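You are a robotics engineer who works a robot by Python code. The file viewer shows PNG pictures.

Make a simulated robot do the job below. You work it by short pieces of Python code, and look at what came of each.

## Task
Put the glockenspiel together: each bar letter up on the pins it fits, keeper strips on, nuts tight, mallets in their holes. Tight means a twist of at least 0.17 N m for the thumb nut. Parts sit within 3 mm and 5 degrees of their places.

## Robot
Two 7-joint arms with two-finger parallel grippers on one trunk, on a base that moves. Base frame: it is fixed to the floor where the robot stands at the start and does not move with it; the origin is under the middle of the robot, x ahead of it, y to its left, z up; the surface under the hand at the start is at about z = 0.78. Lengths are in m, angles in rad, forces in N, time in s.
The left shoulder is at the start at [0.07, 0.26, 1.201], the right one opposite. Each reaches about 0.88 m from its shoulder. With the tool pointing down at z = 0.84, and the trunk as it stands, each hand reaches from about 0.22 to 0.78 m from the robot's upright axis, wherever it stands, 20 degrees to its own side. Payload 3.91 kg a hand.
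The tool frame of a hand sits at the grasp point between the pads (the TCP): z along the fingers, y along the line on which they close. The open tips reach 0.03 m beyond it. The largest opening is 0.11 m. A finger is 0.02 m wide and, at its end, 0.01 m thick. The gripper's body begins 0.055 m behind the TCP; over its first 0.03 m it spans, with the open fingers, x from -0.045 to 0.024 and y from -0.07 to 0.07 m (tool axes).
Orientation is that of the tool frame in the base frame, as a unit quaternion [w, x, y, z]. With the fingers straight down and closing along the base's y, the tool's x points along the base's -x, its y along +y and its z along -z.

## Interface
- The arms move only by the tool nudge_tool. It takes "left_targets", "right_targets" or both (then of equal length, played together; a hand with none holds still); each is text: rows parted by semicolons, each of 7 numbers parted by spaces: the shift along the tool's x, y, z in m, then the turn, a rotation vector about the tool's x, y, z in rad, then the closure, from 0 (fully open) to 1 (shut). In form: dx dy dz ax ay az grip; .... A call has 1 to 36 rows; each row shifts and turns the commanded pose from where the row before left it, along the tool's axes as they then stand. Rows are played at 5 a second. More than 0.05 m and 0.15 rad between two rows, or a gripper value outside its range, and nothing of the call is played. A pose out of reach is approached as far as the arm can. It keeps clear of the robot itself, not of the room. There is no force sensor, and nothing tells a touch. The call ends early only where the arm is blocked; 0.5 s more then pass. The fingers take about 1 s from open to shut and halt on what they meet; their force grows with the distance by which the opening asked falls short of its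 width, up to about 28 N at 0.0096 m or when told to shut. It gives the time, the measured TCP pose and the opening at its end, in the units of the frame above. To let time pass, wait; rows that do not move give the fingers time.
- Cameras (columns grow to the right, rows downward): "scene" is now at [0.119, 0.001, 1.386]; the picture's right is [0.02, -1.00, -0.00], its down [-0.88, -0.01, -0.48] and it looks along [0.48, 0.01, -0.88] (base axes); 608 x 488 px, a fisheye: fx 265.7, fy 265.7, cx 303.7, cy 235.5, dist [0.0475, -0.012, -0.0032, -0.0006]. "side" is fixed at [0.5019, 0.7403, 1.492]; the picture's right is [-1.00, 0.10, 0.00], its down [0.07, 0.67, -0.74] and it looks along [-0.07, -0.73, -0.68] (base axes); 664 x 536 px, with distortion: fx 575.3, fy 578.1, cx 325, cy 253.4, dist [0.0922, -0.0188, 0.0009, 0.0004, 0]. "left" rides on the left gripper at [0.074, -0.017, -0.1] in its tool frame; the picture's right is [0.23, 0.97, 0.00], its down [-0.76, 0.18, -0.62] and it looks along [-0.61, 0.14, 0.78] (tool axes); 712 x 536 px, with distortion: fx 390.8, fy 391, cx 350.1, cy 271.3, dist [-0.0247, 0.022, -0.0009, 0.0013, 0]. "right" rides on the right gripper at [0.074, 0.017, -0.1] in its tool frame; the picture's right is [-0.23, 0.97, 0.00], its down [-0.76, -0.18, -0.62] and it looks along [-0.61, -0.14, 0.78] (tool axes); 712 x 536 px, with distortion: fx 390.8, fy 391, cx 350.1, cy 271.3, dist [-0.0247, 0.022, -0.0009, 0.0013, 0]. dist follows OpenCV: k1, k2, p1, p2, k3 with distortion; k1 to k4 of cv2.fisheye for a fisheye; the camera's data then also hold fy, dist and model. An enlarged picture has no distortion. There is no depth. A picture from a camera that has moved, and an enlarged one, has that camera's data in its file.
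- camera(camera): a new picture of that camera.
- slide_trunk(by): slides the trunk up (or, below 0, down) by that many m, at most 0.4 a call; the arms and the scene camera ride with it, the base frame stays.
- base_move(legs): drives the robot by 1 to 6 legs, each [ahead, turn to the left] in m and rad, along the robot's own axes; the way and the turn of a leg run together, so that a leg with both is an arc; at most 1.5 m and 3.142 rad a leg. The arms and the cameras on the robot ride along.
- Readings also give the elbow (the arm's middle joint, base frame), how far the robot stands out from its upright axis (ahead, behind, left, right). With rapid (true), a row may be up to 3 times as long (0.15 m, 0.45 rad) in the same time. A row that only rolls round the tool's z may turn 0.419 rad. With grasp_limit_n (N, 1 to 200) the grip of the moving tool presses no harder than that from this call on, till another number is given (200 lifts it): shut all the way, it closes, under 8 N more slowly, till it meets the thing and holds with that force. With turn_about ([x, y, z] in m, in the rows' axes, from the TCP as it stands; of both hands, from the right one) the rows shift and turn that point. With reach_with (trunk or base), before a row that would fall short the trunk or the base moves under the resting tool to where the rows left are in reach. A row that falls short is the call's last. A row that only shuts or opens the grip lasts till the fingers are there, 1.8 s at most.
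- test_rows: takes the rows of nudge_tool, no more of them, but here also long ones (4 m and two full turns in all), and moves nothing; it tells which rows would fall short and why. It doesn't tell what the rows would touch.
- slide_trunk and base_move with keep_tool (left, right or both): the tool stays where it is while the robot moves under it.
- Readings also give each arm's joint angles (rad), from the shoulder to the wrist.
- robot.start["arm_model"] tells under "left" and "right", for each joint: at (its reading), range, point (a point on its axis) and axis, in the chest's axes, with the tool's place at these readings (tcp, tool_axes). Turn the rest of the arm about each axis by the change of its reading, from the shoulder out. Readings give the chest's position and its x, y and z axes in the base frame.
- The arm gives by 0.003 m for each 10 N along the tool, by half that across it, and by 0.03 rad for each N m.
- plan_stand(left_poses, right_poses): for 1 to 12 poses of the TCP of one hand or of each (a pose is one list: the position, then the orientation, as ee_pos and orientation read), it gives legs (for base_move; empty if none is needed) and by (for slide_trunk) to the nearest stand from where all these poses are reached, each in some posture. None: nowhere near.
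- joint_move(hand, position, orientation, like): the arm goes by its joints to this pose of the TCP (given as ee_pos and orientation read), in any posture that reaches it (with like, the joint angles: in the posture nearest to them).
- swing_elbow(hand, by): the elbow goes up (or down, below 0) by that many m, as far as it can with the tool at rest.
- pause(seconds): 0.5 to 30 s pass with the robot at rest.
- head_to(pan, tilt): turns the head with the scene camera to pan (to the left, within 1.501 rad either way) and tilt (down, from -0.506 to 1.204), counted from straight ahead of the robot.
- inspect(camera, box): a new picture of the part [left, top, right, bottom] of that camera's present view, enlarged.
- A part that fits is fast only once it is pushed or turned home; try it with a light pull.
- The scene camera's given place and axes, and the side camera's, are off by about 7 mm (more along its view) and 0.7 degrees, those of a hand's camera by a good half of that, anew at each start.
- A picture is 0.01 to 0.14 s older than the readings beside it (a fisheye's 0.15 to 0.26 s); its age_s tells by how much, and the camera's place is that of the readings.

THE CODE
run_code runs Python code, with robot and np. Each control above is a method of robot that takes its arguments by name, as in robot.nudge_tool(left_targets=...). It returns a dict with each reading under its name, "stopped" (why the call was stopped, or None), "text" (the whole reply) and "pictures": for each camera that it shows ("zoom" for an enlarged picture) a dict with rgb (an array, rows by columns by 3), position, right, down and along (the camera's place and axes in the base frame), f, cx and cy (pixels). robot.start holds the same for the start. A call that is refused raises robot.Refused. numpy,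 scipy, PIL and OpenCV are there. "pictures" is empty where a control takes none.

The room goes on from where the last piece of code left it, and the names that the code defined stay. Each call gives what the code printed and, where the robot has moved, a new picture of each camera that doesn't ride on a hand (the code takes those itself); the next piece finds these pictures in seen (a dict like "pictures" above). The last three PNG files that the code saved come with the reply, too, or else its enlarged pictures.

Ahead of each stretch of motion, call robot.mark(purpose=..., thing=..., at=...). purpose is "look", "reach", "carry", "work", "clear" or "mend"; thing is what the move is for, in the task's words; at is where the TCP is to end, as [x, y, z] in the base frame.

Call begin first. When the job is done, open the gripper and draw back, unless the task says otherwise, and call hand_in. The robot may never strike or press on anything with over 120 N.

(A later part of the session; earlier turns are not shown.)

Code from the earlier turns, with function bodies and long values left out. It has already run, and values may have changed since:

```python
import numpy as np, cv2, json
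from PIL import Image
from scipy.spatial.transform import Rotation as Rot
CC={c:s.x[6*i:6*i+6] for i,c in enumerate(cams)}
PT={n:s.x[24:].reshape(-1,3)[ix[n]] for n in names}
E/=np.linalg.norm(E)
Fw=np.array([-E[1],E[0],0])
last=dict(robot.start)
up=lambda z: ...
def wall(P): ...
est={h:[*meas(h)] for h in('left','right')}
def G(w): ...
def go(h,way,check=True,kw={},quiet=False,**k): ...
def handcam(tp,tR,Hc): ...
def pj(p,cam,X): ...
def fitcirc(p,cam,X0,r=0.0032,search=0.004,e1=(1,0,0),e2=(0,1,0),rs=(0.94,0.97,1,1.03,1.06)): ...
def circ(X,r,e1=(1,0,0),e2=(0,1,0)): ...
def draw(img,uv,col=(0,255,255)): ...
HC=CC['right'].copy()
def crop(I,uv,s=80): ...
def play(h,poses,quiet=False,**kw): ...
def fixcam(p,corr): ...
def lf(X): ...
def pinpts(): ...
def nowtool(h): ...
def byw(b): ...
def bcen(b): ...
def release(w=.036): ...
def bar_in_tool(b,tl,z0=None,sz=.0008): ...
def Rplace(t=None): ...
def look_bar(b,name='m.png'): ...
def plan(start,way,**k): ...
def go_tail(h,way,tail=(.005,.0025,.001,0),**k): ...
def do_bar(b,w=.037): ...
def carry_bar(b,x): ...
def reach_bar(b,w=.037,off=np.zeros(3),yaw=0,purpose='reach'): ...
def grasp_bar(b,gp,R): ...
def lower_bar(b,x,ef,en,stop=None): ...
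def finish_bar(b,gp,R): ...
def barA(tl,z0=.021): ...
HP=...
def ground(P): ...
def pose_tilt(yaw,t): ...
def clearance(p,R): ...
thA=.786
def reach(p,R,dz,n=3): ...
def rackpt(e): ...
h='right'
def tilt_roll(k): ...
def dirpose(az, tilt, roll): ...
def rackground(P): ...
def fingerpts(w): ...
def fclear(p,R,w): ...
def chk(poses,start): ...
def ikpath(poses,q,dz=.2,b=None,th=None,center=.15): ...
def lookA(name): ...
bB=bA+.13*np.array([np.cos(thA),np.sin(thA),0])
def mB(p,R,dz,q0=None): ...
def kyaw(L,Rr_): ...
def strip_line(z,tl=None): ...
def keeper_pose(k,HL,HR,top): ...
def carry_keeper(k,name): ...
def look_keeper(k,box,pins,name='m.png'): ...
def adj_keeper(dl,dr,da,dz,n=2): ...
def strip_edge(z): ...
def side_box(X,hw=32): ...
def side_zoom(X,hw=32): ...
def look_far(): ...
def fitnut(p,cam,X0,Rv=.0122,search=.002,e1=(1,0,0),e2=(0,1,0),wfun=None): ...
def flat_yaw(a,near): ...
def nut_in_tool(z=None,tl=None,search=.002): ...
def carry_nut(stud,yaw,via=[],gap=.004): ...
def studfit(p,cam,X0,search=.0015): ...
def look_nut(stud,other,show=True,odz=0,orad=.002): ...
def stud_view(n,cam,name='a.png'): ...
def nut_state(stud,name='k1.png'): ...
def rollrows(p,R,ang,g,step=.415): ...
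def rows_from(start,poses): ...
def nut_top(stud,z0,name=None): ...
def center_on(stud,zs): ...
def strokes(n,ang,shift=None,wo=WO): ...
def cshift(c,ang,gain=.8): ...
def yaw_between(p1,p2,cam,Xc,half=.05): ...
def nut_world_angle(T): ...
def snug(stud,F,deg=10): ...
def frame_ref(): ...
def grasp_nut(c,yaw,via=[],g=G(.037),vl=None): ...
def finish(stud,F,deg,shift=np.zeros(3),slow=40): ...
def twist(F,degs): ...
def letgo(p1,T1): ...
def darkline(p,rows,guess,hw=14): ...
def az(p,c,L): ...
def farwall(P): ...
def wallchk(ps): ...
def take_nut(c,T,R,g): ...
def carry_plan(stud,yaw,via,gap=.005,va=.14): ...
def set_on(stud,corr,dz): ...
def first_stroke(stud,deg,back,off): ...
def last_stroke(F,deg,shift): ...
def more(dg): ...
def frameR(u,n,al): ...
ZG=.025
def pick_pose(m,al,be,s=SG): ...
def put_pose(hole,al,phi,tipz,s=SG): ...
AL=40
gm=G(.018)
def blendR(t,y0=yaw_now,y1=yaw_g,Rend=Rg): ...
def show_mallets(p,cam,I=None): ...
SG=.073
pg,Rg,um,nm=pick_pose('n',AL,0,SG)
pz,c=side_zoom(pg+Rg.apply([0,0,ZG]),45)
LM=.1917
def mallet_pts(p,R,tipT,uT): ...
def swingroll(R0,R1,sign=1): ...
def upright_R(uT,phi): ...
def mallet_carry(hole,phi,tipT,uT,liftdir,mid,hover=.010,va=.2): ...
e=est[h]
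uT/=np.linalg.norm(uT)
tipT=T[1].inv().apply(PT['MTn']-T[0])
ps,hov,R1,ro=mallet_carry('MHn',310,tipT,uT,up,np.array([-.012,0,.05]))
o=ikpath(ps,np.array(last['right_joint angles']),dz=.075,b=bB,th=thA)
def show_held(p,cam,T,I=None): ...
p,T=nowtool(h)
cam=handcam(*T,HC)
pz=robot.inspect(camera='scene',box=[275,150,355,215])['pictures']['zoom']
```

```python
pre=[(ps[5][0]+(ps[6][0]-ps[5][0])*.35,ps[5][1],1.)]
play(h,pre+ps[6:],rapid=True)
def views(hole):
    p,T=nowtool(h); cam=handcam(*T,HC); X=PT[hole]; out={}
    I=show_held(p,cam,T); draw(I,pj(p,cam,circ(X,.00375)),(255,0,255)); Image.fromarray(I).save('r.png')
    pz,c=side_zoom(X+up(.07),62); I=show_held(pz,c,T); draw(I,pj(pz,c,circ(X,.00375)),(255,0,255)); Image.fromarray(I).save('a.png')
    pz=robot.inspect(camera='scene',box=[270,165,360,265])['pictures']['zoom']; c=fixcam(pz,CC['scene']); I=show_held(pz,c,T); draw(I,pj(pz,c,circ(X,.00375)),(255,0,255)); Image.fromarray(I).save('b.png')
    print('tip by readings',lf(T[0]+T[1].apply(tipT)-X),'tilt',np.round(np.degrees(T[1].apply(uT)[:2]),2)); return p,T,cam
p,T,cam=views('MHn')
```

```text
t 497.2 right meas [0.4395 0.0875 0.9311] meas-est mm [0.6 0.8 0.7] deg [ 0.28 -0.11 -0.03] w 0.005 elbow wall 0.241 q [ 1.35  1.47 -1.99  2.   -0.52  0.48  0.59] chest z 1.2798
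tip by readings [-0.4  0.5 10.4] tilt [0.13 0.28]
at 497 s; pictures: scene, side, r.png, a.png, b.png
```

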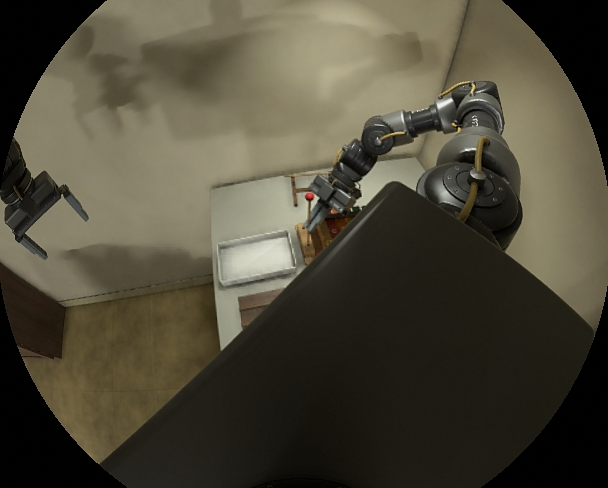

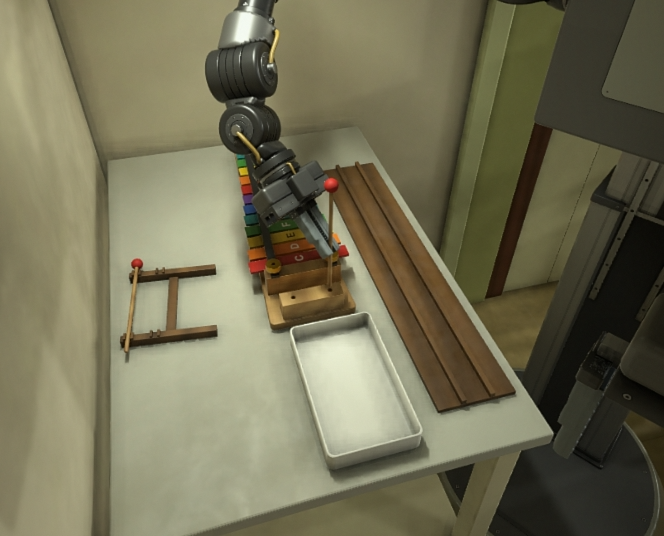

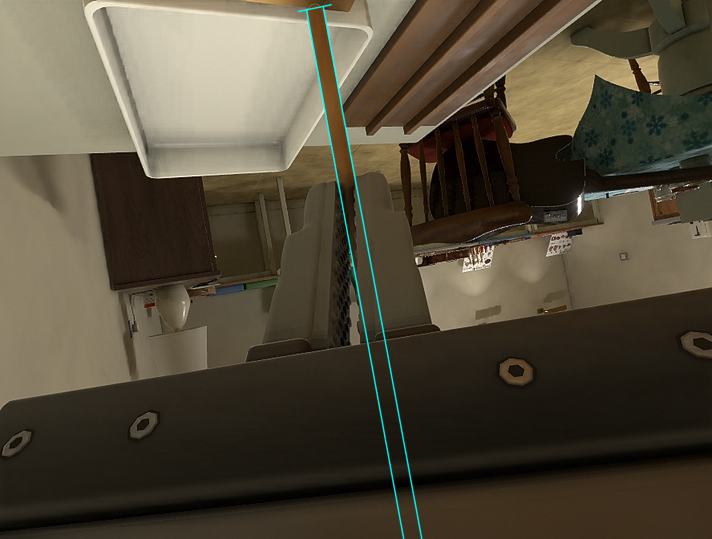

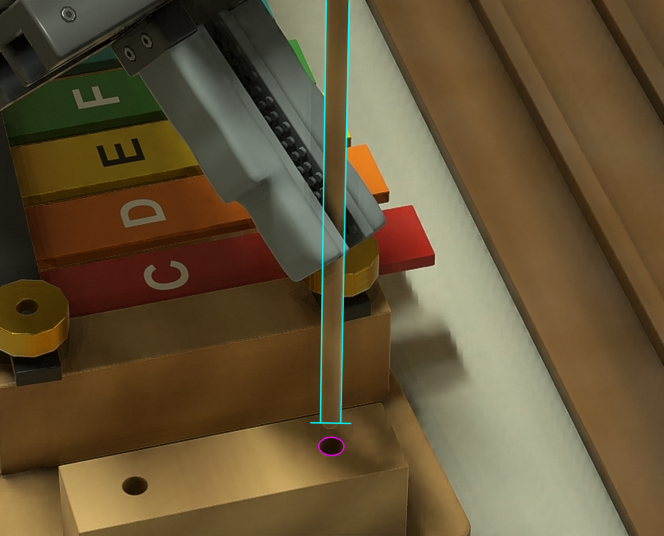

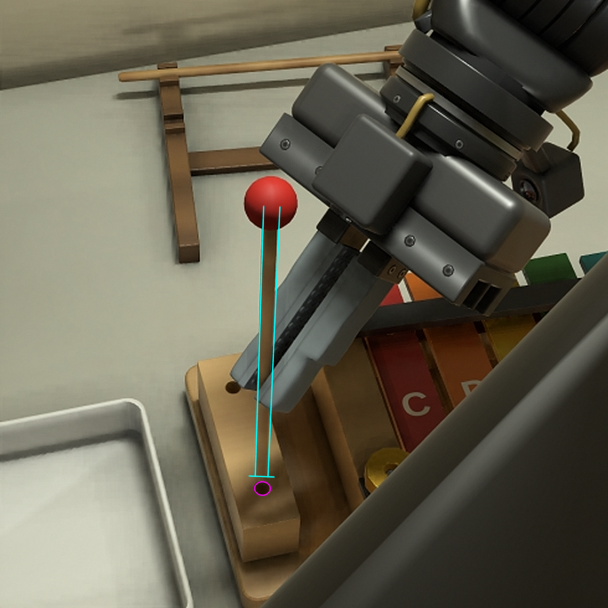

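```python
def scene_zoom(X,hw=22):
    p0=robot.camera(camera='scene')['pictures']['scene']; c0=fixcam(p0,CC['scene']); v=(np.asarray(X)-c0[0])@c0[1].T
    uv=cv2.fisheye.projectPoints(v.reshape(1,1,3),np.zeros(3),np.zeros(3),np.array([[p0['f'],0,p0['cx']],[0,p0['fy'],p0['cy']],[0,0,1]]),np.array(p0['dist'],float))[0].ravel()
    pz=robot.inspect(camera='scene',box=[int(uv[0]-hw),int(uv[1]-hw),int(uv[0]+hw),int(uv[1]+hw)])['pictures']['zoom']; return pz,fixcam(pz,CC['scene'])
def shaft_line(pz,c,X,zs,name=None,hw=.012):
    """sideways place of the shaft at heights zs above X, seen from camera c"""
    d=(X-c[0])*[1,1,0]; d/=np.linalg.norm(d); w=np.array([d[1],-d[0],0]); gs=np.arange(-hw,hw+1e-9,1e-4); out=[]
    for z in zs:
        P=X+up(z)+gs[:,None,None]*w+np.linspace(-.002,.002,9)[None,:,None]*up(1); uv=pj(pz,c,P).astype(np.float32)
        pr=cv2.remap(pz['rgb'].astype(np.float32),uv[...,0],uv[...,1],cv2.INTER_LINEAR).mean(1); gr=np.linalg.norm(np.gradient(cv2.GaussianBlur(pr,(1,0),0.1,sigmaY=1.5),axis=0),axis=1)
        sc=np.sqrt(gr[:-60])+np.sqrt(gr[60:]); k=np.arange(len(sc)); sc=np.where(abs(gs[k+30])<.004,sc,0); out.append(gs[np.argmax(sc)+30])
    return w,np.array(out)
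def tip_offset(hole,zs=(.016,.022,.028,.034,.040,.046)):
    A=[];b=[];tl=[]
    for nm_ in('side','scene'):
        pz,c=side_zoom(PT[hole]+up(.02),36) if nm_=='side' else scene_zoom(PT[hole]+up(.02),24)
        X,r,sc=fitcirc(pz,c,PT[hole],r=.00375,search=.004,rs=(1,1.04)); w,o=shaft_line(pz,c,X,zs); m=np.median(o); A.append(w[:2]); b.append(m)
        print(nm_,'hole seen',lf(X-PT[hole]),'%.1f'%sc,'w',np.round(w,2),'shaft',np.round(o*1e3,1))
        I=np.clip(pz['rgb']*1.4,0,255).astype(np.uint8); draw(I,pj(pz,c,circ(X,r)),(255,0,255))
        for s_ in(-1,1): draw(I,pj(pz,c,np.array([X+w*(m+s_*.003)+up(z) for z in(zs[0],zs[-1])])))
        uv=pj(pz,c,X+up(.015)); tl.append(cv2.resize(crop(I,uv,150),None,fx=2,fy=2,interpolation=cv2.INTER_CUBIC))
    Image.fromarray(np.hstack(tl)).save('a.png'); off=np.r_[np.linalg.solve(np.array(A),b),0]; print('shaft minus hole',lf(off)); return off
off=tip_offset('MHn')
```

```text
side hole seen [-0.1 -0.1  0. ] 3.2 w [-0.99  0.12  0.  ] shaft [-0.5 -0.5 -0.4 -0.4 -0.4 -0.4]
scene hole seen [-0.3  0.2  0. ] 2.5 w [-0.09 -1.    0.  ] shaft [-0.2 -0.5 -0.5 -0.5 -0.5  3. ]
shaft minus hole [-0.4  0.5  0. ]
at 497 s; pictures: a.png
```

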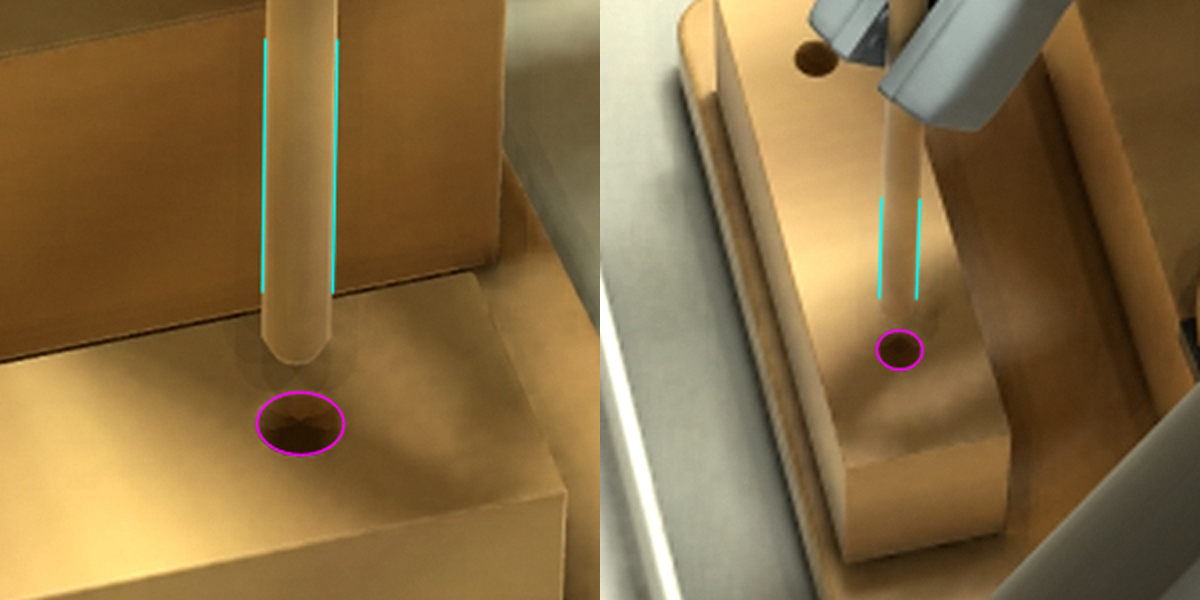

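```python
def ball_pos(X0):
    """ball centre from the side and scene cameras"""
    rays=[]; tl=[]
    for nm_ in('side','scene'):
        pz,c=side_zoom(X0,30) if nm_=='side' else scene_zoom(X0,22)
        d=X0-c[0]; d/=np.linalg.norm(d); e1=np.cross(d,[0,0,1]); e1/=np.linalg.norm(e1); e2=np.cross(d,e1)
        X,r,sc=fitcirc(pz,c,X0,r=.011,search=.008,e1=e1,e2=e2,rs=(.92,.96,1,1.04)); I=pz['rgb'].copy(); draw(I,pj(pz,c,circ(X,r,e1,e2))); tl.append(crop(I,pj(pz,c,X),150))
        v=X-c[0]; rays.append((c[0],v/np.linalg.norm(v)))
    A=sum(np.eye(3)-np.outer(v,v) for o,v in rays); b=sum((np.eye(3)-np.outer(v,v))@o for o,v in rays); Image.fromarray(np.hstack(tl)).save('b.png'); return np.linalg.solve(A,b)
def ball_state(hole):
    p,T=nowtool(h); Bp=T[0]+T[1].apply(tipT-uT*LM); B=ball_pos(Bp); print('cmd tip %.1f'%((est[h][0]+est[h][1].apply(tipT)-PT[hole])[2]*1e3),'| readings tip',lf(T[0]+T[1].apply(tipT)-PT[hole]),'| ball seen - by readings',lf(B-Bp),'| ball over hole',lf(B-PT[hole])); return B
B0=ball_state('MHn')
e=est[h]; q=e[0]-off*.7
robot.mark(purpose='carry',thing='mallet',at=list(q-up(.036)))
play(h,[(q-up(z*1e-3),e[1],1.) for z in(1.5,4,6.5,9,11.5,14.5,18,22,26,30,33.5,36)])
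B1=ball_state('MHn')
pz,c=side_zoom(PT['MHn']+up(.02),36); Image.fromarray(pz['rgb']).save('a.png')
```

```text
cmd tip 10.0 | readings tip [-0.4  0.5 10.4] | ball seen - by readings [-0.6  0.4  0.6] | ball over hole [ -0.2   0.3 202.7]
t 499.8 right meas [0.4404 0.0856 0.8943] meas-est mm [ 1.8 -0.7 -0.1] deg [ 0.22 -0.14 -0.19] w 0.005 elbow wall 0.252 q [ 1.25  1.41 -2.02  1.92 -0.42  0.48  0.55] chest z 1.2798
cmd tip -26.0 | readings tip [  0.6   1.1 -26.2] | ball seen - by readings [-0.6  0.   0.7] | ball over hole [  0.6   0.6 166.2]
at 500 s; pictures: scene, side, b.png, a.png
```

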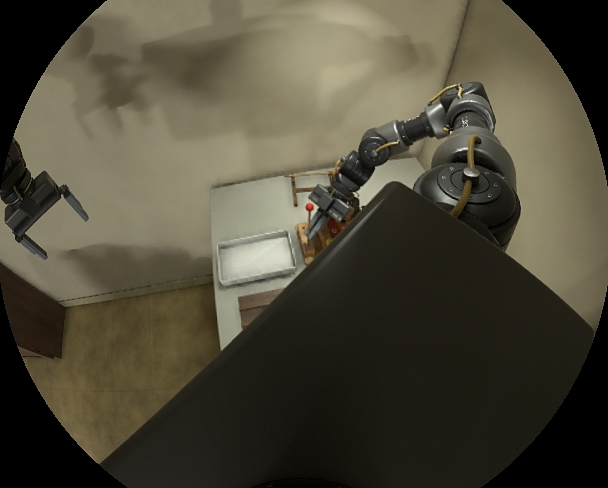

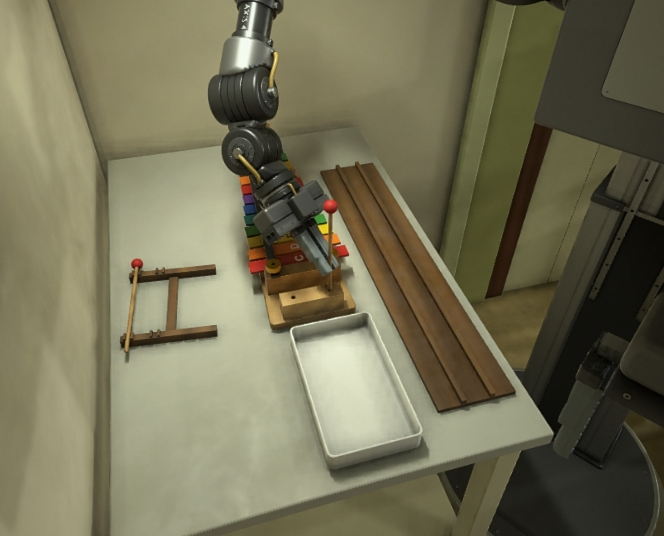

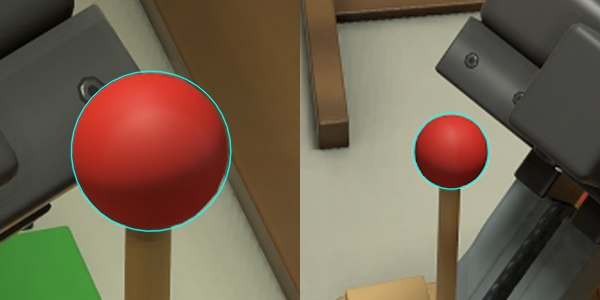

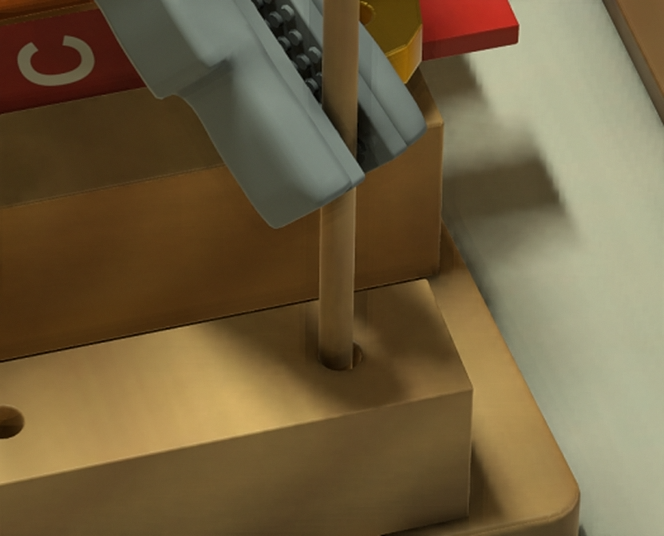

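```python
e=est[h]; q=e[0]-.0004*Fw-.0002*E
robot.mark(purpose='work',thing='mallet',at=list(q-up(.011)))
play(h,[(q-up(z*1e-3),e[1],1.) for z in(2,4.5,7,9,10.2,11)])
B2=ball_state('MHn')
pz,c=side_zoom(PT['MHn']+up(.02),36); Image.fromarray(pz['rgb']).save('a.png'); p,T=nowtool(h); Image.fromarray(p['rgb']).save('r.png')
```

```text
t 501.4 right meas [0.4378 0.0864 0.8877] meas-est mm [-0.3 -0.1  4.3] deg [0.57 0.03 0.11] w 0.005 elbow wall 0.259 q [ 1.23  1.4  -2.02  1.9  -0.39  0.49  0.54] chest z 1.2775
cmd tip -37.0 | readings tip [ -0.8  -1.6 -33.2] | ball seen - by readings [-2.5 -0.   1.3] | ball over hole [ -1.3  -1.9 159.8]
at 501 s; pictures: scene, side, b.png, a.png, r.png
```

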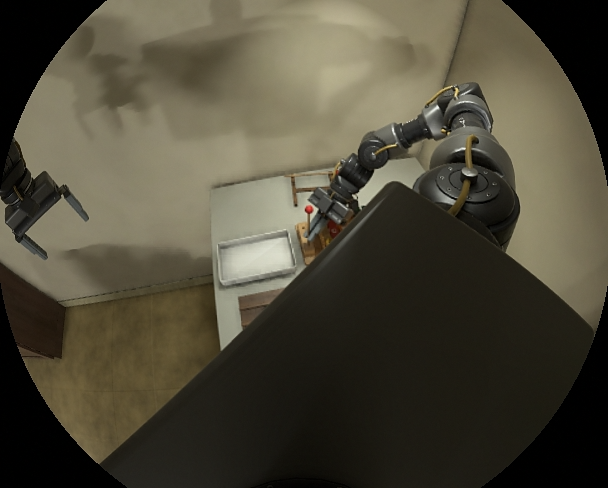

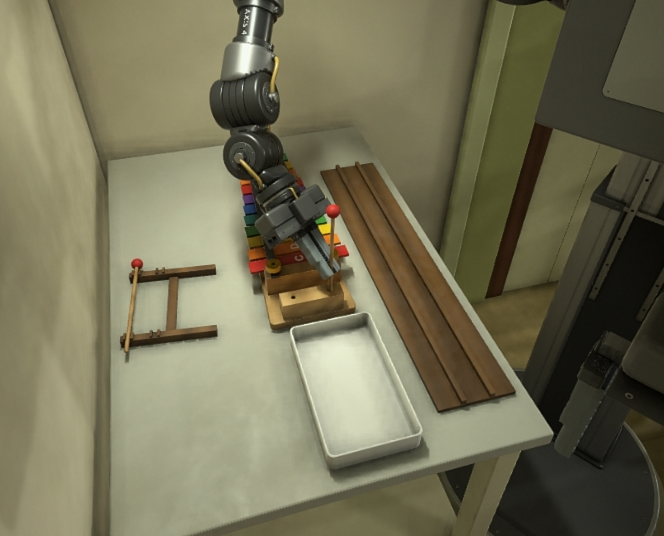

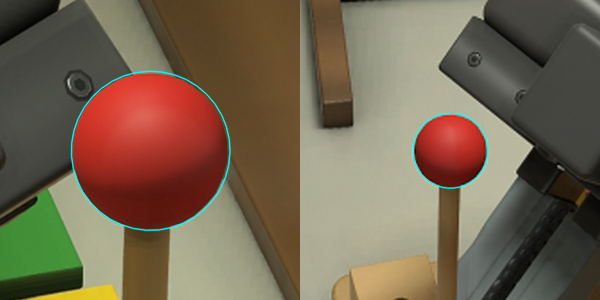

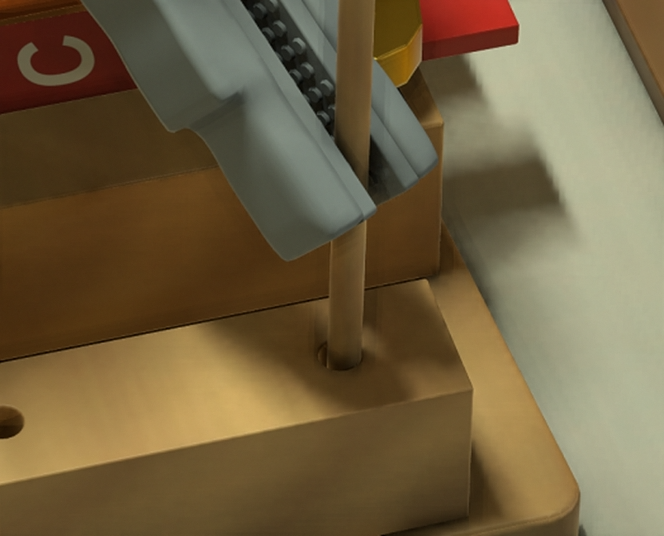

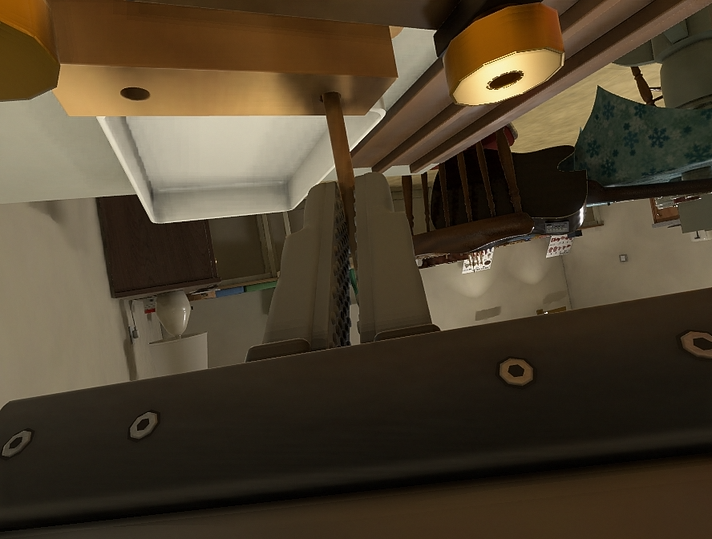

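```python
# far mallet again, from the side camera
pz=robot.inspect(camera='side',box=[100,245,230,370])['pictures']['zoom']; c=fixcam(pz,CC['side']); Image.fromarray(show_mallets(pz,c)).save('a.png')
BODY=np.array([[x,y,z] for x in(-.024,0,.024) for y in np.linspace(-.07,.07,7) for z in(-.055,-.085)]+[[-.045,y,z] for y in(-.03,0,.03) for z in(-.055,-.095)]+list(HP[8:]))
def finger_pts(g_): w=(1-g_)*.11/2; return np.array([[x,s_*(w+t),z] for x in(-.01,.01) for s_ in(-1,1) for t in(0,.01) for z in(.03,.015,0,-.03)])
def standing_gap(p,R,g_,hole):
    P=p+R.apply(np.vstack([BODY,finger_pts(g_)])); H=PT[hole]; d1=np.linalg.norm(P[:,:2]-H[:2],axis=1); d1=np.where(P[:,2]<H[2]+.16,d1-.003,np.linalg.norm(P-H-up(.16),axis=1)-.011); return d1.min()
BE=17; gm=G(.017); pg,Rg,um,nm=pick_pose('f',AL,BE,SG); e=est[h]; nb=np.array([np.cos(np.radians(310)),np.sin(np.radians(310)),0])
f,ro=swingroll(e[1],Rg,-1); rel=e[0]+up(.0035); a0=rel+nb*.035+up(.035); a1=pg+nm*.075+np.array([-.012,0,0])
way=[(rel+nb*.016+up(.008),e[1],gm,.006),(a0,e[1],gm,.015)]+[(a0+(a1-a0)*t+up(.02*np.sin(np.pi*t)),f(tt),gm,.03) for t,tt in((.25,.2),(.5,.5),(.75,.8))]+[(a1,Rg,gm,.02),(pg+nm*.04,Rg,gm,.015),(pg+nm*.02,Rg,gm)]
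ps=plan((rel,e[1],gm),way,acc=3,va=.2,vl=.033)
print(len(ps),ro,wallchk(ps),chk(ps+[(pg,Rg,gm)],e),min(clearance(p,R) for p,R,_ in ps))
o=ikpath(ps+[(pg,Rg,gm)],np.array(last['right_joint angles']),dz=.075,b=bB,th=thA)
for (p,R,g_),(q,er,m,el) in list(zip(ps+[(pg,Rg,gm)],o)): print(np.round(p,3),np.round(q,2),'%.2f ew %.2f'%(m,wall(el)),'mallet gap %.3f'%standing_gap(p,R,g_,'MHn'),'wall %.3f'%farwall(p+R.apply(BODY)).min(),'low %.3f %.3f'%((p+R.apply(BODY))[:,2].min(),(p+R.apply(finger_pts(g_)))[:,2].min()))
```

```text
21 -2.8849641275363602 (array([0.363, 0.015]), array([20, 20])) every row is in reach 0.03804853649227491
[0.441 0.083 0.889] [ 1.14  1.42 -1.88  1.91 -0.46  0.49  0.53] 0.61 ew 0.25 mallet gap 0.006 wall 0.238 low 0.876 0.862
[0.45  0.073 0.898] [ 1.08  1.45 -1.78  1.9  -0.52  0.52  0.51] 0.62 ew 0.24 mallet gap 0.008 wall 0.231 low 0.885 0.871
[0.462 0.061 0.919] [ 1.06  1.5  -1.69  1.9  -0.6   0.56  0.48] 0.61 ew 0.23 mallet gap 0.023 wall 0.222 low 0.906 0.892
[0.483 0.061 0.924] [ 1.04  1.5  -1.62  1.87 -0.62  0.56  0.28] 0.64 ew 0.23 mallet gap 0.037 wall 0.206 low 0.909 0.893
[0.503 0.063 0.926] [ 1.02  1.5  -1.57  1.84 -0.63  0.55  0.09] 0.68 ew 0.23 mallet gap 0.054 wall 0.186 low 0.912 0.893
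[0.522 0.064 0.927] [ 1.    1.5  -1.53  1.81 -0.63  0.53 -0.1 ] 0.71 ew 0.23 mallet gap 0.073 wall 0.158 low 0.918 0.892
[0.536 0.065 0.927] [ 0.98  1.5  -1.49  1.79 -0.63  0.5  -0.29] 0.72 ew 0.23 mallet gap 0.089 wall 0.138 low 0.917 0.891
[0.55  0.066 0.927] [ 0.96  1.5  -1.46  1.78 -0.63  0.47 -0.48] 0.74 ew 0.23 mallet gap 0.100 wall 0.123 low 0.916 0.891
[0.563 0.067 0.926] [ 0.94  1.5  -1.43  1.76 -0.6   0.44 -0.67] 0.75 ew 0.23 mallet gap 0.113 wall 0.112 low 0.917 0.891
[0.577 0.068 0.925] [ 0.92  1.49 -1.41  1.74 -0.57  0.42 -0.86] 0.77 ew 0.23 mallet gap 0.112 wall 0.098 low 0.917 0.890
[0.59  0.069 0.923] [ 0.9   1.49 -1.39  1.72 -0.55  0.39 -1.05] 0.79 ew 0.23 mallet gap 0.113 wall 0.087 low 0.915 0.887
[0.604 0.07  0.92 ] [ 0.89  1.48 -1.38  1.71 -0.54  0.35 -1.25] 0.81 ew 0.23 mallet gap 0.116 wall 0.081 low 0.915 0.884
[0.617 0.07  0.917] [ 0.87  1.47 -1.36  1.69 -0.52  0.32 -1.44] 0.83 ew 0.24 mallet gap 0.130 wall 0.080 low 0.916 0.881
[0.631 0.071 0.914] [ 0.85  1.46 -1.35  1.66 -0.48  0.29 -1.63] 0.85 ew 0.24 mallet gap 0.140 wall 0.083 low 0.920 0.880
[0.646 0.072 0.909] [ 0.84  1.44 -1.35  1.63 -0.45  0.27 -1.83] 0.89 ew 0.24 mallet gap 0.153 wall 0.088 low 0.917 0.878
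[0.666 0.074 0.903] [ 0.83  1.42 -1.35  1.57 -0.43  0.25 -2.04] 0.94 ew 0.25 mallet gap 0.168 wall 0.074 low 0.914 0.874
[0.686 0.075 0.895] [ 0.84  1.39 -1.36  1.51 -0.4   0.24 -2.24] 0.76 ew 0.26 mallet gap 0.182 wall 0.060 low 0.902 0.863
[0.709 0.076 0.879] [ 0.85  1.33 -1.39  1.4  -0.35  0.26 -2.41] 0.59 ew 0.27 mallet gap 0.202 wall 0.039 low 0.883 0.846
[0.723 0.077 0.857] [ 0.85  1.27 -1.43  1.28 -0.32  0.32 -2.44] 0.56 ew 0.28 mallet gap 0.216 wall 0.025 low 0.860 0.823
[0.729 0.077 0.842] [ 0.86  1.23 -1.47  1.21 -0.28  0.35 -2.44] 0.56 ew 0.29 mallet gap 0.222 wall 0.019 low 0.845 0.808
[0.731 0.077 0.836] [ 0.87  1.22 -1.51  1.19 -0.26  0.36 -2.43] 0.57 ew 0.30 mallet gap 0.223 wall 0.017 low 0.840 0.803
[0.737 0.078 0.817] [ 0.87  1.17 -1.55  1.1  -0.21  0.4  -2.42] 0.58 ew 0.31 mallet gap 0.228 wall 0.012 low 0.821 0.784
at 501 s; pictures: scene, side, a.png
```

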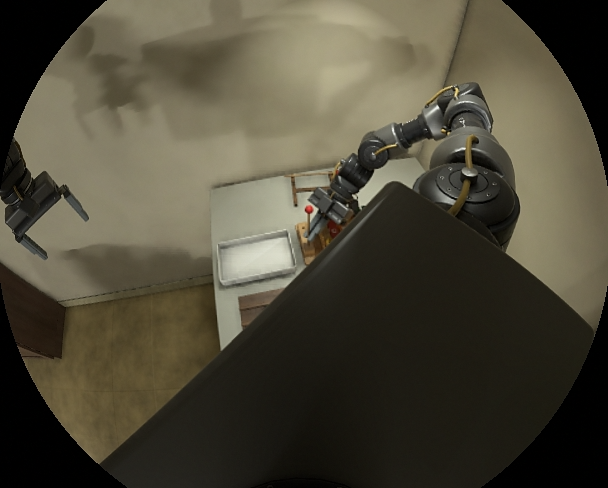

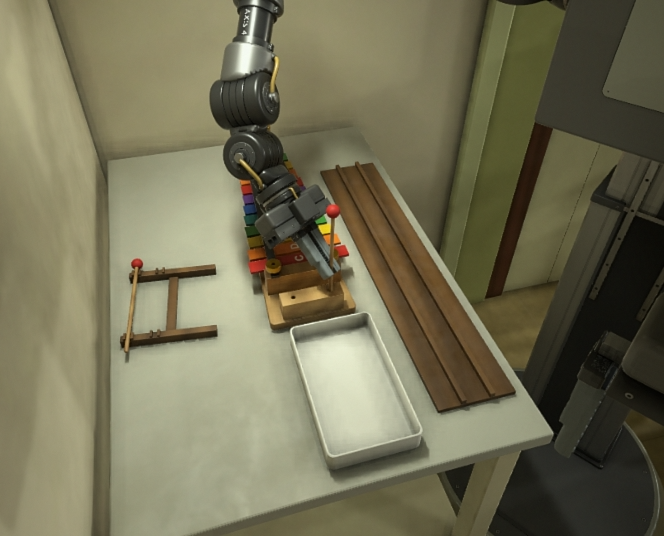

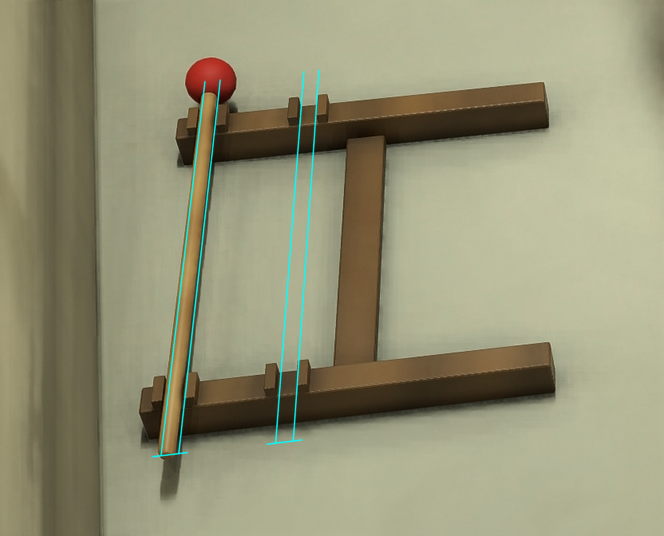

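```python
PT['MBf']=PT['MBf']+np.array([.0005,0,0]); PT['MTf']=PT['MTf']+np.array([.001,0,0])
BE=19; pg,Rg,um,nm=pick_pose('f',AL,BE,SG)
f,ro=swingroll(e[1],Rg,-1); a1=pg+nm*.075+np.array([-.012,0,0])
way=[(rel+nb*.016+up(.008),e[1],gm,.006),(a0,e[1],gm,.015)]+[(a0+(a1-a0)*t+up(.02*np.sin(np.pi*t)),f(tt),gm,.03) for t,tt in((.25,.2),(.5,.5),(.75,.8))]+[(a1,Rg,gm,.02),(pg+nm*.04,Rg,gm,.015),(pg+nm*.024,Rg,gm)]
ps=plan((rel,e[1],gm),way,acc=3,va=.2,vl=.033)+[(pg+nm*.021,Rg,gm)]
t=chk(ps+[(pg,Rg,gm)],e); print(t,farwall(pg+Rg.apply(BODY)).min(),(pg+Rg.apply(finger_pts(gm)))[:,2].min()); assert 'every' in t
robot.mark(purpose='clear',thing='mallet',at=list(a0))
play(h,[(e[0]+up(.002),e[1],1.),(rel,e[1],1.),(rel,e[1],gm)],quiet=True); print('opening',last['right_grip_width']); assert last['right_grip_width']>.014
robot.mark(purpose='reach',thing='mallet',at=list(pg))
play(h,ps,rapid=True)
p,T=nowtool(h); cam=handcam(*T,HC); Image.fromarray(show_mallets(p,cam)).save('r.png')
print(np.round(T[1].inv().apply(PT['MTf']-um*SG-T[0])*1e3,1))
B=ball_pos(PT['MHn']+up(.159)); print('standing ball',lf(B-PT['MHn']))
pz,c=side_zoom(pg+up(.05),70); Image.fromarray(show_mallets(pz,c)).save('a.png')
```

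```text
every row is in reach 0.013214572533630467 0.7831740684557956
opening 0.0168
t 507.1 right meas [0.7305 0.0791 0.8364] meas-est mm [ 0.6  1.9 -0.5] deg [-0.04 -0.18  0.25] w 0.0168 elbow wall 0.310 q [ 1.19  1.2  -2.08  1.23  0.06  0.34 -2.23] chest z 1.276
[-14.2   0.5  40.2]
standing ball [ -6.9  -3.8 159.4]
at 507 s; pictures: scene, side, r.png, b.png, a.png
```

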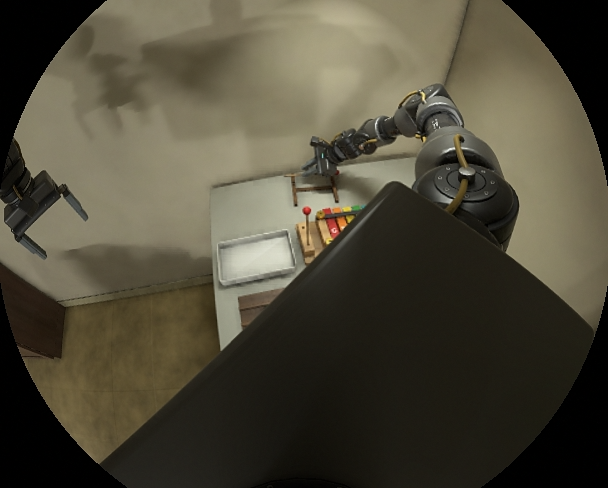

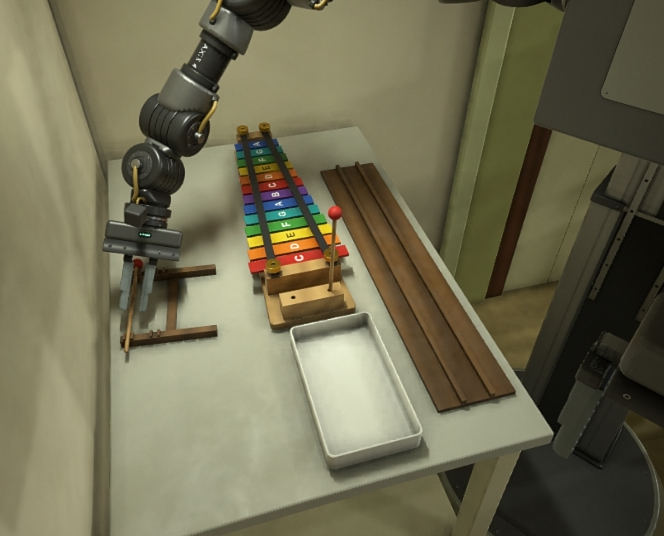

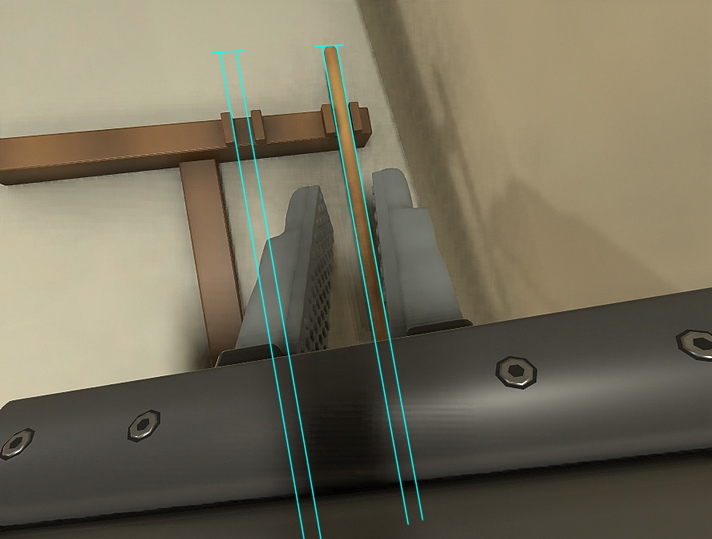

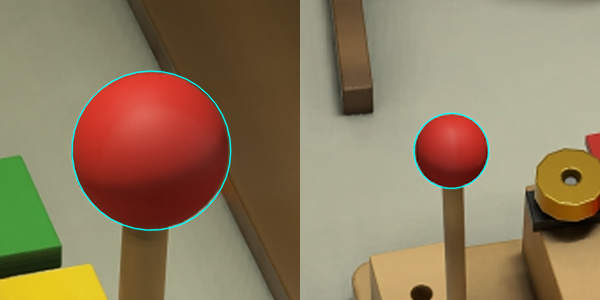

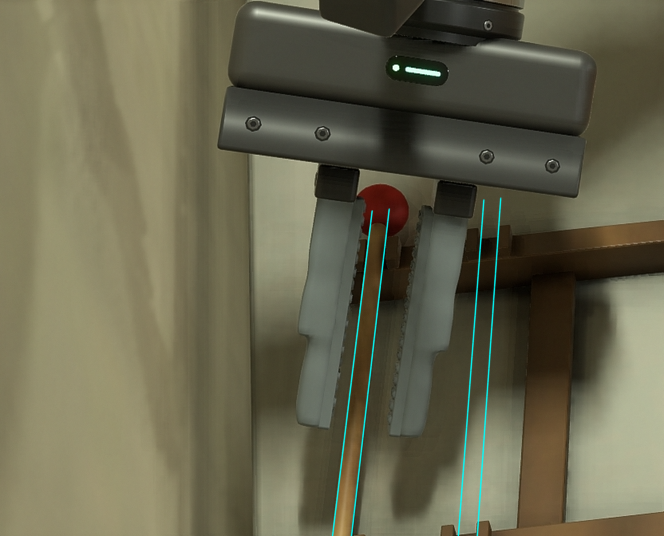

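```python
e=est[h]; est[h]=[(T[0]+e[0])/2,e[1]]
robot.mark(purpose='reach',thing='mallet',at=list(pg))
go(h,[(pg+nm*.010,Rg,gm,.004),(pg+nm*.0003,Rg,gm)],vl=.010,acc=2,quiet=True); play(h,[(est[h][0],Rg,1.)],grasp_limit_n=20)
p,T=nowtool(h); cam=handcam(*T,HC); Image.fromarray(show_mallets(p,cam)).save('r.png')
print('tip in tool',np.round(T[1].inv().apply(PT['MTf']-T[0])*1e3,1),'grasp pt',np.round(T[1].inv().apply(PT['MTf']-um*SG-T[0])*1e3,1))
pz=robot.inspect(camera='scene',box=[275,140,355,205])['pictures']['zoom']; Image.fromarray(show_mallets(pz,fixcam(pz,CC['scene']))).save('b.png')
est[h]=[*T]; e=est[h]
uT=T[1].inv().apply(um); uT[1]=0; uT/=np.linalg.norm(uT); tipT=T[1].inv().apply(PT['MTf']-T[0]); tipT[1]=0; print(uT,tipT)
ld=lambda z:up(z)+np.array([-max(0,z-.009)*.35,0,0])
ps,hov,R1,ro=mallet_carry('MHf',305,tipT,uT,ld,np.array([-.03,0,.05]))
print(len(ps),'roll',ro,wallchk(ps),chk(ps,e))
o=ikpath(ps,np.array(last['right_joint angles']),dz=.075,b=bB,th=thA)
for (p_,R,g_),(q,er,m,el) in list(zip(ps,o))[5:]:
    M=mallet_pts(p_,R,tipT,uT); print(np.round(p_,3),np.round(q,2),'%.2f'%m,'clr %.3f'%clearance(p_,R),'wall %.3f'%farwall(p_+R.apply(BODY)).min(),'gap %.3f %.3f'%(standing_gap(p_,R,.95,'MHn'),np.linalg.norm(M[:,:2]-PT['MHn'][:2],axis=1).min()),'tip',np.round(M[0],3),'ball',np.round(M[-1],3))
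print('gap at bottom',standing_gap(hov-up(.044),R1,gm,'MHn'))
```

```text
t 509.8 right meas [0.7385 0.0774 0.8178] meas-est mm [ 1.9 -0.2  0.5] deg [ 0.18 -0.09  0.06] w 0.0049 elbow wall 0.326 q [ 1.12  1.15 -2.06  1.12  0.11  0.38 -2.2 ] chest z 1.276
tip in tool [56.2 -1.2 72.3] grasp pt [ 0.4 -1.3 25.2]
[0.7638 0.     0.6454] [0.0562 0.     0.0723]
30 roll 2.975160828623741 (array([0.361, 0.009]), array([0, 0])) every row is in reach
[0.734 0.077 0.838] [ 1.01  1.22 -1.76  1.21 -0.11  0.35 -2.35] 0.65 clr 0.047 wall 0.016 gap 0.224 0.312 tip [0.735 0.167 0.82 ] ball [ 0.746 -0.034  0.82 ]
[0.723 0.077 0.85 ] [ 1.02  1.27 -1.73  1.29 -0.14  0.3  -2.36] 0.64 clr 0.059 wall 0.027 gap 0.214 0.301 tip [0.724 0.167 0.832] ball [ 0.736 -0.034  0.832]
[0.71  0.077 0.865] [ 1.02  1.32 -1.69  1.39 -0.18  0.26 -2.35] 0.65 clr 0.074 wall 0.040 gap 0.201 0.288 tip [0.712 0.167 0.847] ball [ 0.721 -0.034  0.847]
[0.696 0.078 0.88 ] [ 1.01  1.35 -1.63  1.46 -0.27  0.25 -2.2 ] 0.80 clr 0.098 wall 0.051 gap 0.190 0.274 tip [0.704 0.168 0.864] ball [ 0.694 -0.033  0.859]
[0.682 0.08  0.895] [ 1.01  1.38 -1.57  1.51 -0.35  0.26 -2.02] 0.98 clr 0.123 wall 0.059 gap 0.182 0.257 tip [0.698 0.168 0.879] ball [ 0.664 -0.03   0.872]
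[0.669 0.081 0.909] [ 0.99  1.41 -1.51  1.56 -0.41  0.28 -1.82] 0.95 clr 0.129 wall 0.068 gap 0.170 0.236 tip [0.692 0.168 0.892] ball [ 0.635 -0.025  0.888]
[0.656 0.082 0.921] [ 0.98  1.43 -1.45  1.6  -0.47  0.3  -1.62] 0.91 clr 0.133 wall 0.062 gap 0.158 0.213 tip [0.686 0.166 0.902] ball [ 0.606 -0.019  0.905]
[0.642 0.083 0.93 ] [ 0.96  1.44 -1.41  1.63 -0.52  0.32 -1.43] 0.88 clr 0.137 wall 0.058 gap 0.147 0.189 tip [0.678 0.164 0.906] ball [ 0.58  -0.011  0.923]
[0.629 0.085 0.938] [ 0.95  1.45 -1.37  1.66 -0.57  0.35 -1.23] 0.85 clr 0.142 wall 0.059 gap 0.135 0.166 tip [0.669 0.161 0.906] ball [ 0.556 -0.002  0.942]
[0.616 0.086 0.945] [ 0.94  1.47 -1.34  1.69 -0.6   0.37 -1.03] 0.82 clr 0.149 wall 0.065 gap 0.134 0.143 tip [0.659 0.157 0.907] ball [0.534 0.008 0.963]
[0.602 0.087 0.951] [ 0.92  1.47 -1.31  1.72 -0.63  0.4  -0.82] 0.79 clr 0.158 wall 0.076 gap 0.129 0.122 tip [0.646 0.153 0.904] ball [0.517 0.019 0.983]
[0.589 0.089 0.955] [ 0.91  1.48 -1.28  1.74 -0.67  0.42 -0.63] 0.77 clr 0.111 wall 0.089 gap 0.122 0.104 tip [0.631 0.147 0.898] ball [0.503 0.032 1.003]
[0.575 0.09  0.958] [ 0.9   1.48 -1.26  1.76 -0.69  0.44 -0.43] 0.75 clr 0.123 wall 0.100 gap 0.118 0.088 tip [0.614 0.142 0.893] ball [0.493 0.044 1.021]
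[0.562 0.091 0.961] [ 0.88  1.48 -1.24  1.78 -0.71  0.47 -0.23] 0.73 clr 0.137 wall 0.115 gap 0.109 0.075 tip [0.595 0.136 0.888] ball [0.487 0.057 1.039]
[0.549 0.092 0.963] [ 0.87  1.48 -1.23  1.81 -0.72  0.49 -0.03] 0.71 clr 0.115 wall 0.134 gap 0.096 0.066 tip [0.574 0.13  0.883] ball [0.484 0.07  1.053]
[0.535 0.094 0.964] [ 0.86  1.47 -1.21  1.82 -0.75  0.51  0.17] 0.69 clr 0.123 wall 0.156 gap 0.081 0.060 tip [0.551 0.124 0.879] ball [0.484 0.084 1.065]
[0.522 0.095 0.965] [ 0.84  1.47 -1.2   1.84 -0.76  0.53  0.37] 0.67 clr 0.131 wall 0.174 gap 0.066 0.061 tip [0.527 0.118 0.876] ball [0.487 0.097 1.073]
[0.51  0.096 0.965] [ 0.83  1.47 -1.19  1.86 -0.76  0.56  0.54] 0.66 clr 0.114 wall 0.182 gap 0.055 0.065 tip [0.505 0.114 0.876] ball [0.491 0.107 1.077]
[0.501 0.097 0.954] [ 0.79  1.46 -1.2   1.86 -0.73  0.56  0.62] 0.65 clr 0.104 wall 0.186 gap 0.046 0.064 tip [0.49  0.112 0.865] ball [0.49  0.112 1.066]
[0.497 0.097 0.943] [ 0.76  1.45 -1.2   1.85 -0.71  0.54  0.61] 0.66 clr 0.092 wall 0.190 gap 0.042 0.061 tip [0.486 0.112 0.853] ball [0.486 0.112 1.055]
[0.496 0.097 0.939] [ 0.75  1.44 -1.2   1.85 -0.7   0.54  0.6 ] 0.66 clr 0.088 wall 0.191 gap 0.041 0.060 tip [0.485 0.112 0.849] ball [0.485 0.112 1.051]
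[0.496 0.097 0.936] [ 0.74  1.44 -1.19  1.84 -0.7   0.54  0.6 ] 0.67 clr 0.085 wall 0.191 gap 0.041 0.060 tip [0.485 0.112 0.846] ball [0.485 0.112 1.048]
[0.496 0.097 0.933] [ 0.73  1.43 -1.19  1.84 -0.7   0.54  0.59] 0.67 clr 0.083 wall 0.191 gap 0.041 0.060 tip [0.485 0.112 0.844] ball [0.485 0.112 1.045]
[0.496 0.097 0.932] [ 0.72  1.43 -1.18  1.84 -0.7   0.54  0.59] 0.68 clr 0.081 wall 0.191 gap 0.041 0.060 tip [0.485 0.112 0.842] ball [0.485 0.112 1.044]
[0.496 0.097 0.931] [ 0.71  1.43 -1.18  1.83 -0.7   0.54  0.59] 0.68 clr 0.080 wall 0.191 gap 0.041 0.060 tip [0.485 0.112 0.841] ball [0.485 0.112 1.043]
gap at bottom 0.03578716628079464
at 510 s; pictures: scene, side, r.png, b.png
```

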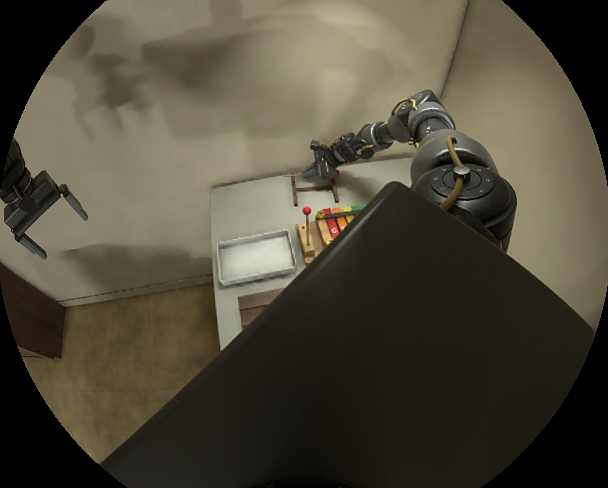

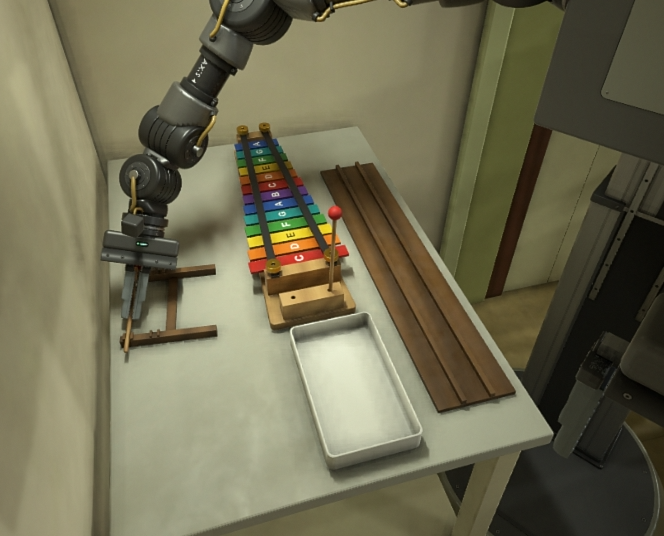

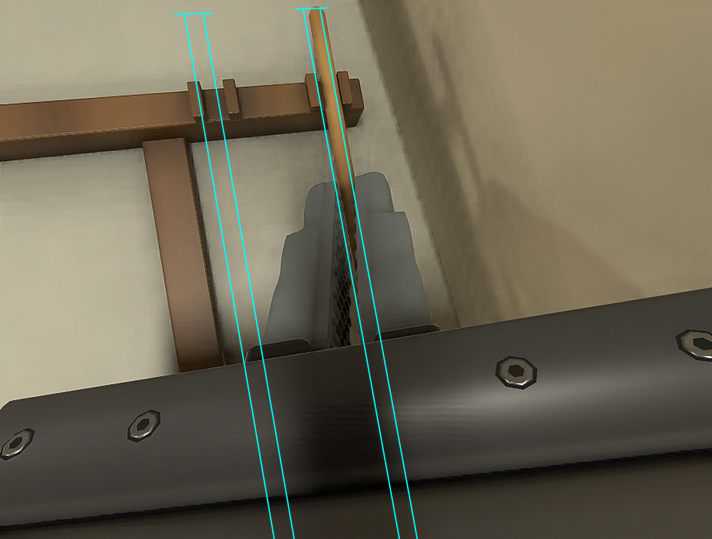

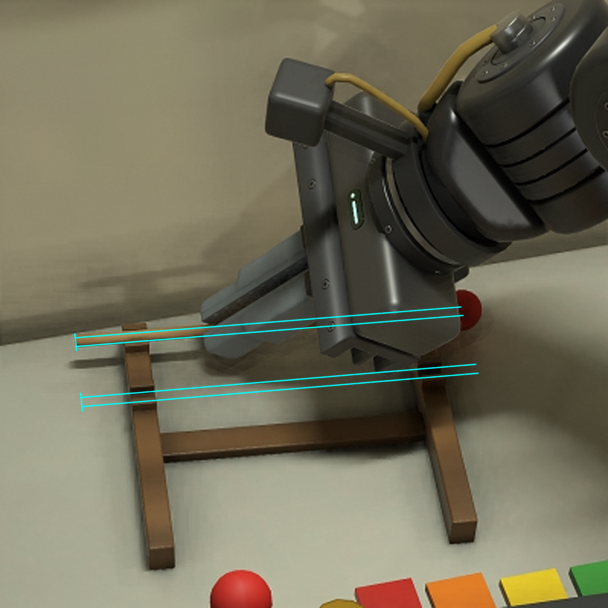

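```python
robot.mark(purpose='carry',thing='mallet',at=list(hov-up(.043)))
play(h,ps,rapid=True); assert last['right_grip_width']>.003
B0=ball_state('MHf'); off=tip_offset('MHf')
p,T=nowtool(h); cam=handcam(*T,HC); Image.fromarray(show_held(p,cam,T)).save('r.png')
```

```text
t 516.3 right meas [0.4944 0.0981 0.9307] meas-est mm [-1.8  1.5 -0.1] deg [0.19 0.05 0.2 ] w 0.0049 elbow wall 0.253 q [ 1.38  1.43 -1.98  1.85 -0.52  0.56  0.65] chest z 1.2755
cmd tip 10.0 | readings tip [-1.4 -2.   9.8] | ball seen - by readings [-2.6 -0.4  0.9] | ball over hole [ -3.3  -2.4 202.4]
side hole seen [-0.2  0.   0. ] 3.6 w [-1.    0.03  0.  ] shaft [3. 3. 3. 3. 3. 3.]
scene hole seen [0.1 0.1 0. ] 2.9 w [-0.05 -1.    0.  ] shaft [-2.7 -3.2 -3.3 -3.3 -3.3 -3.2]
shaft minus hole [-3.9 -2.3  0. ]
at 516 s; pictures: scene, side, b.png, a.png, r.png
```

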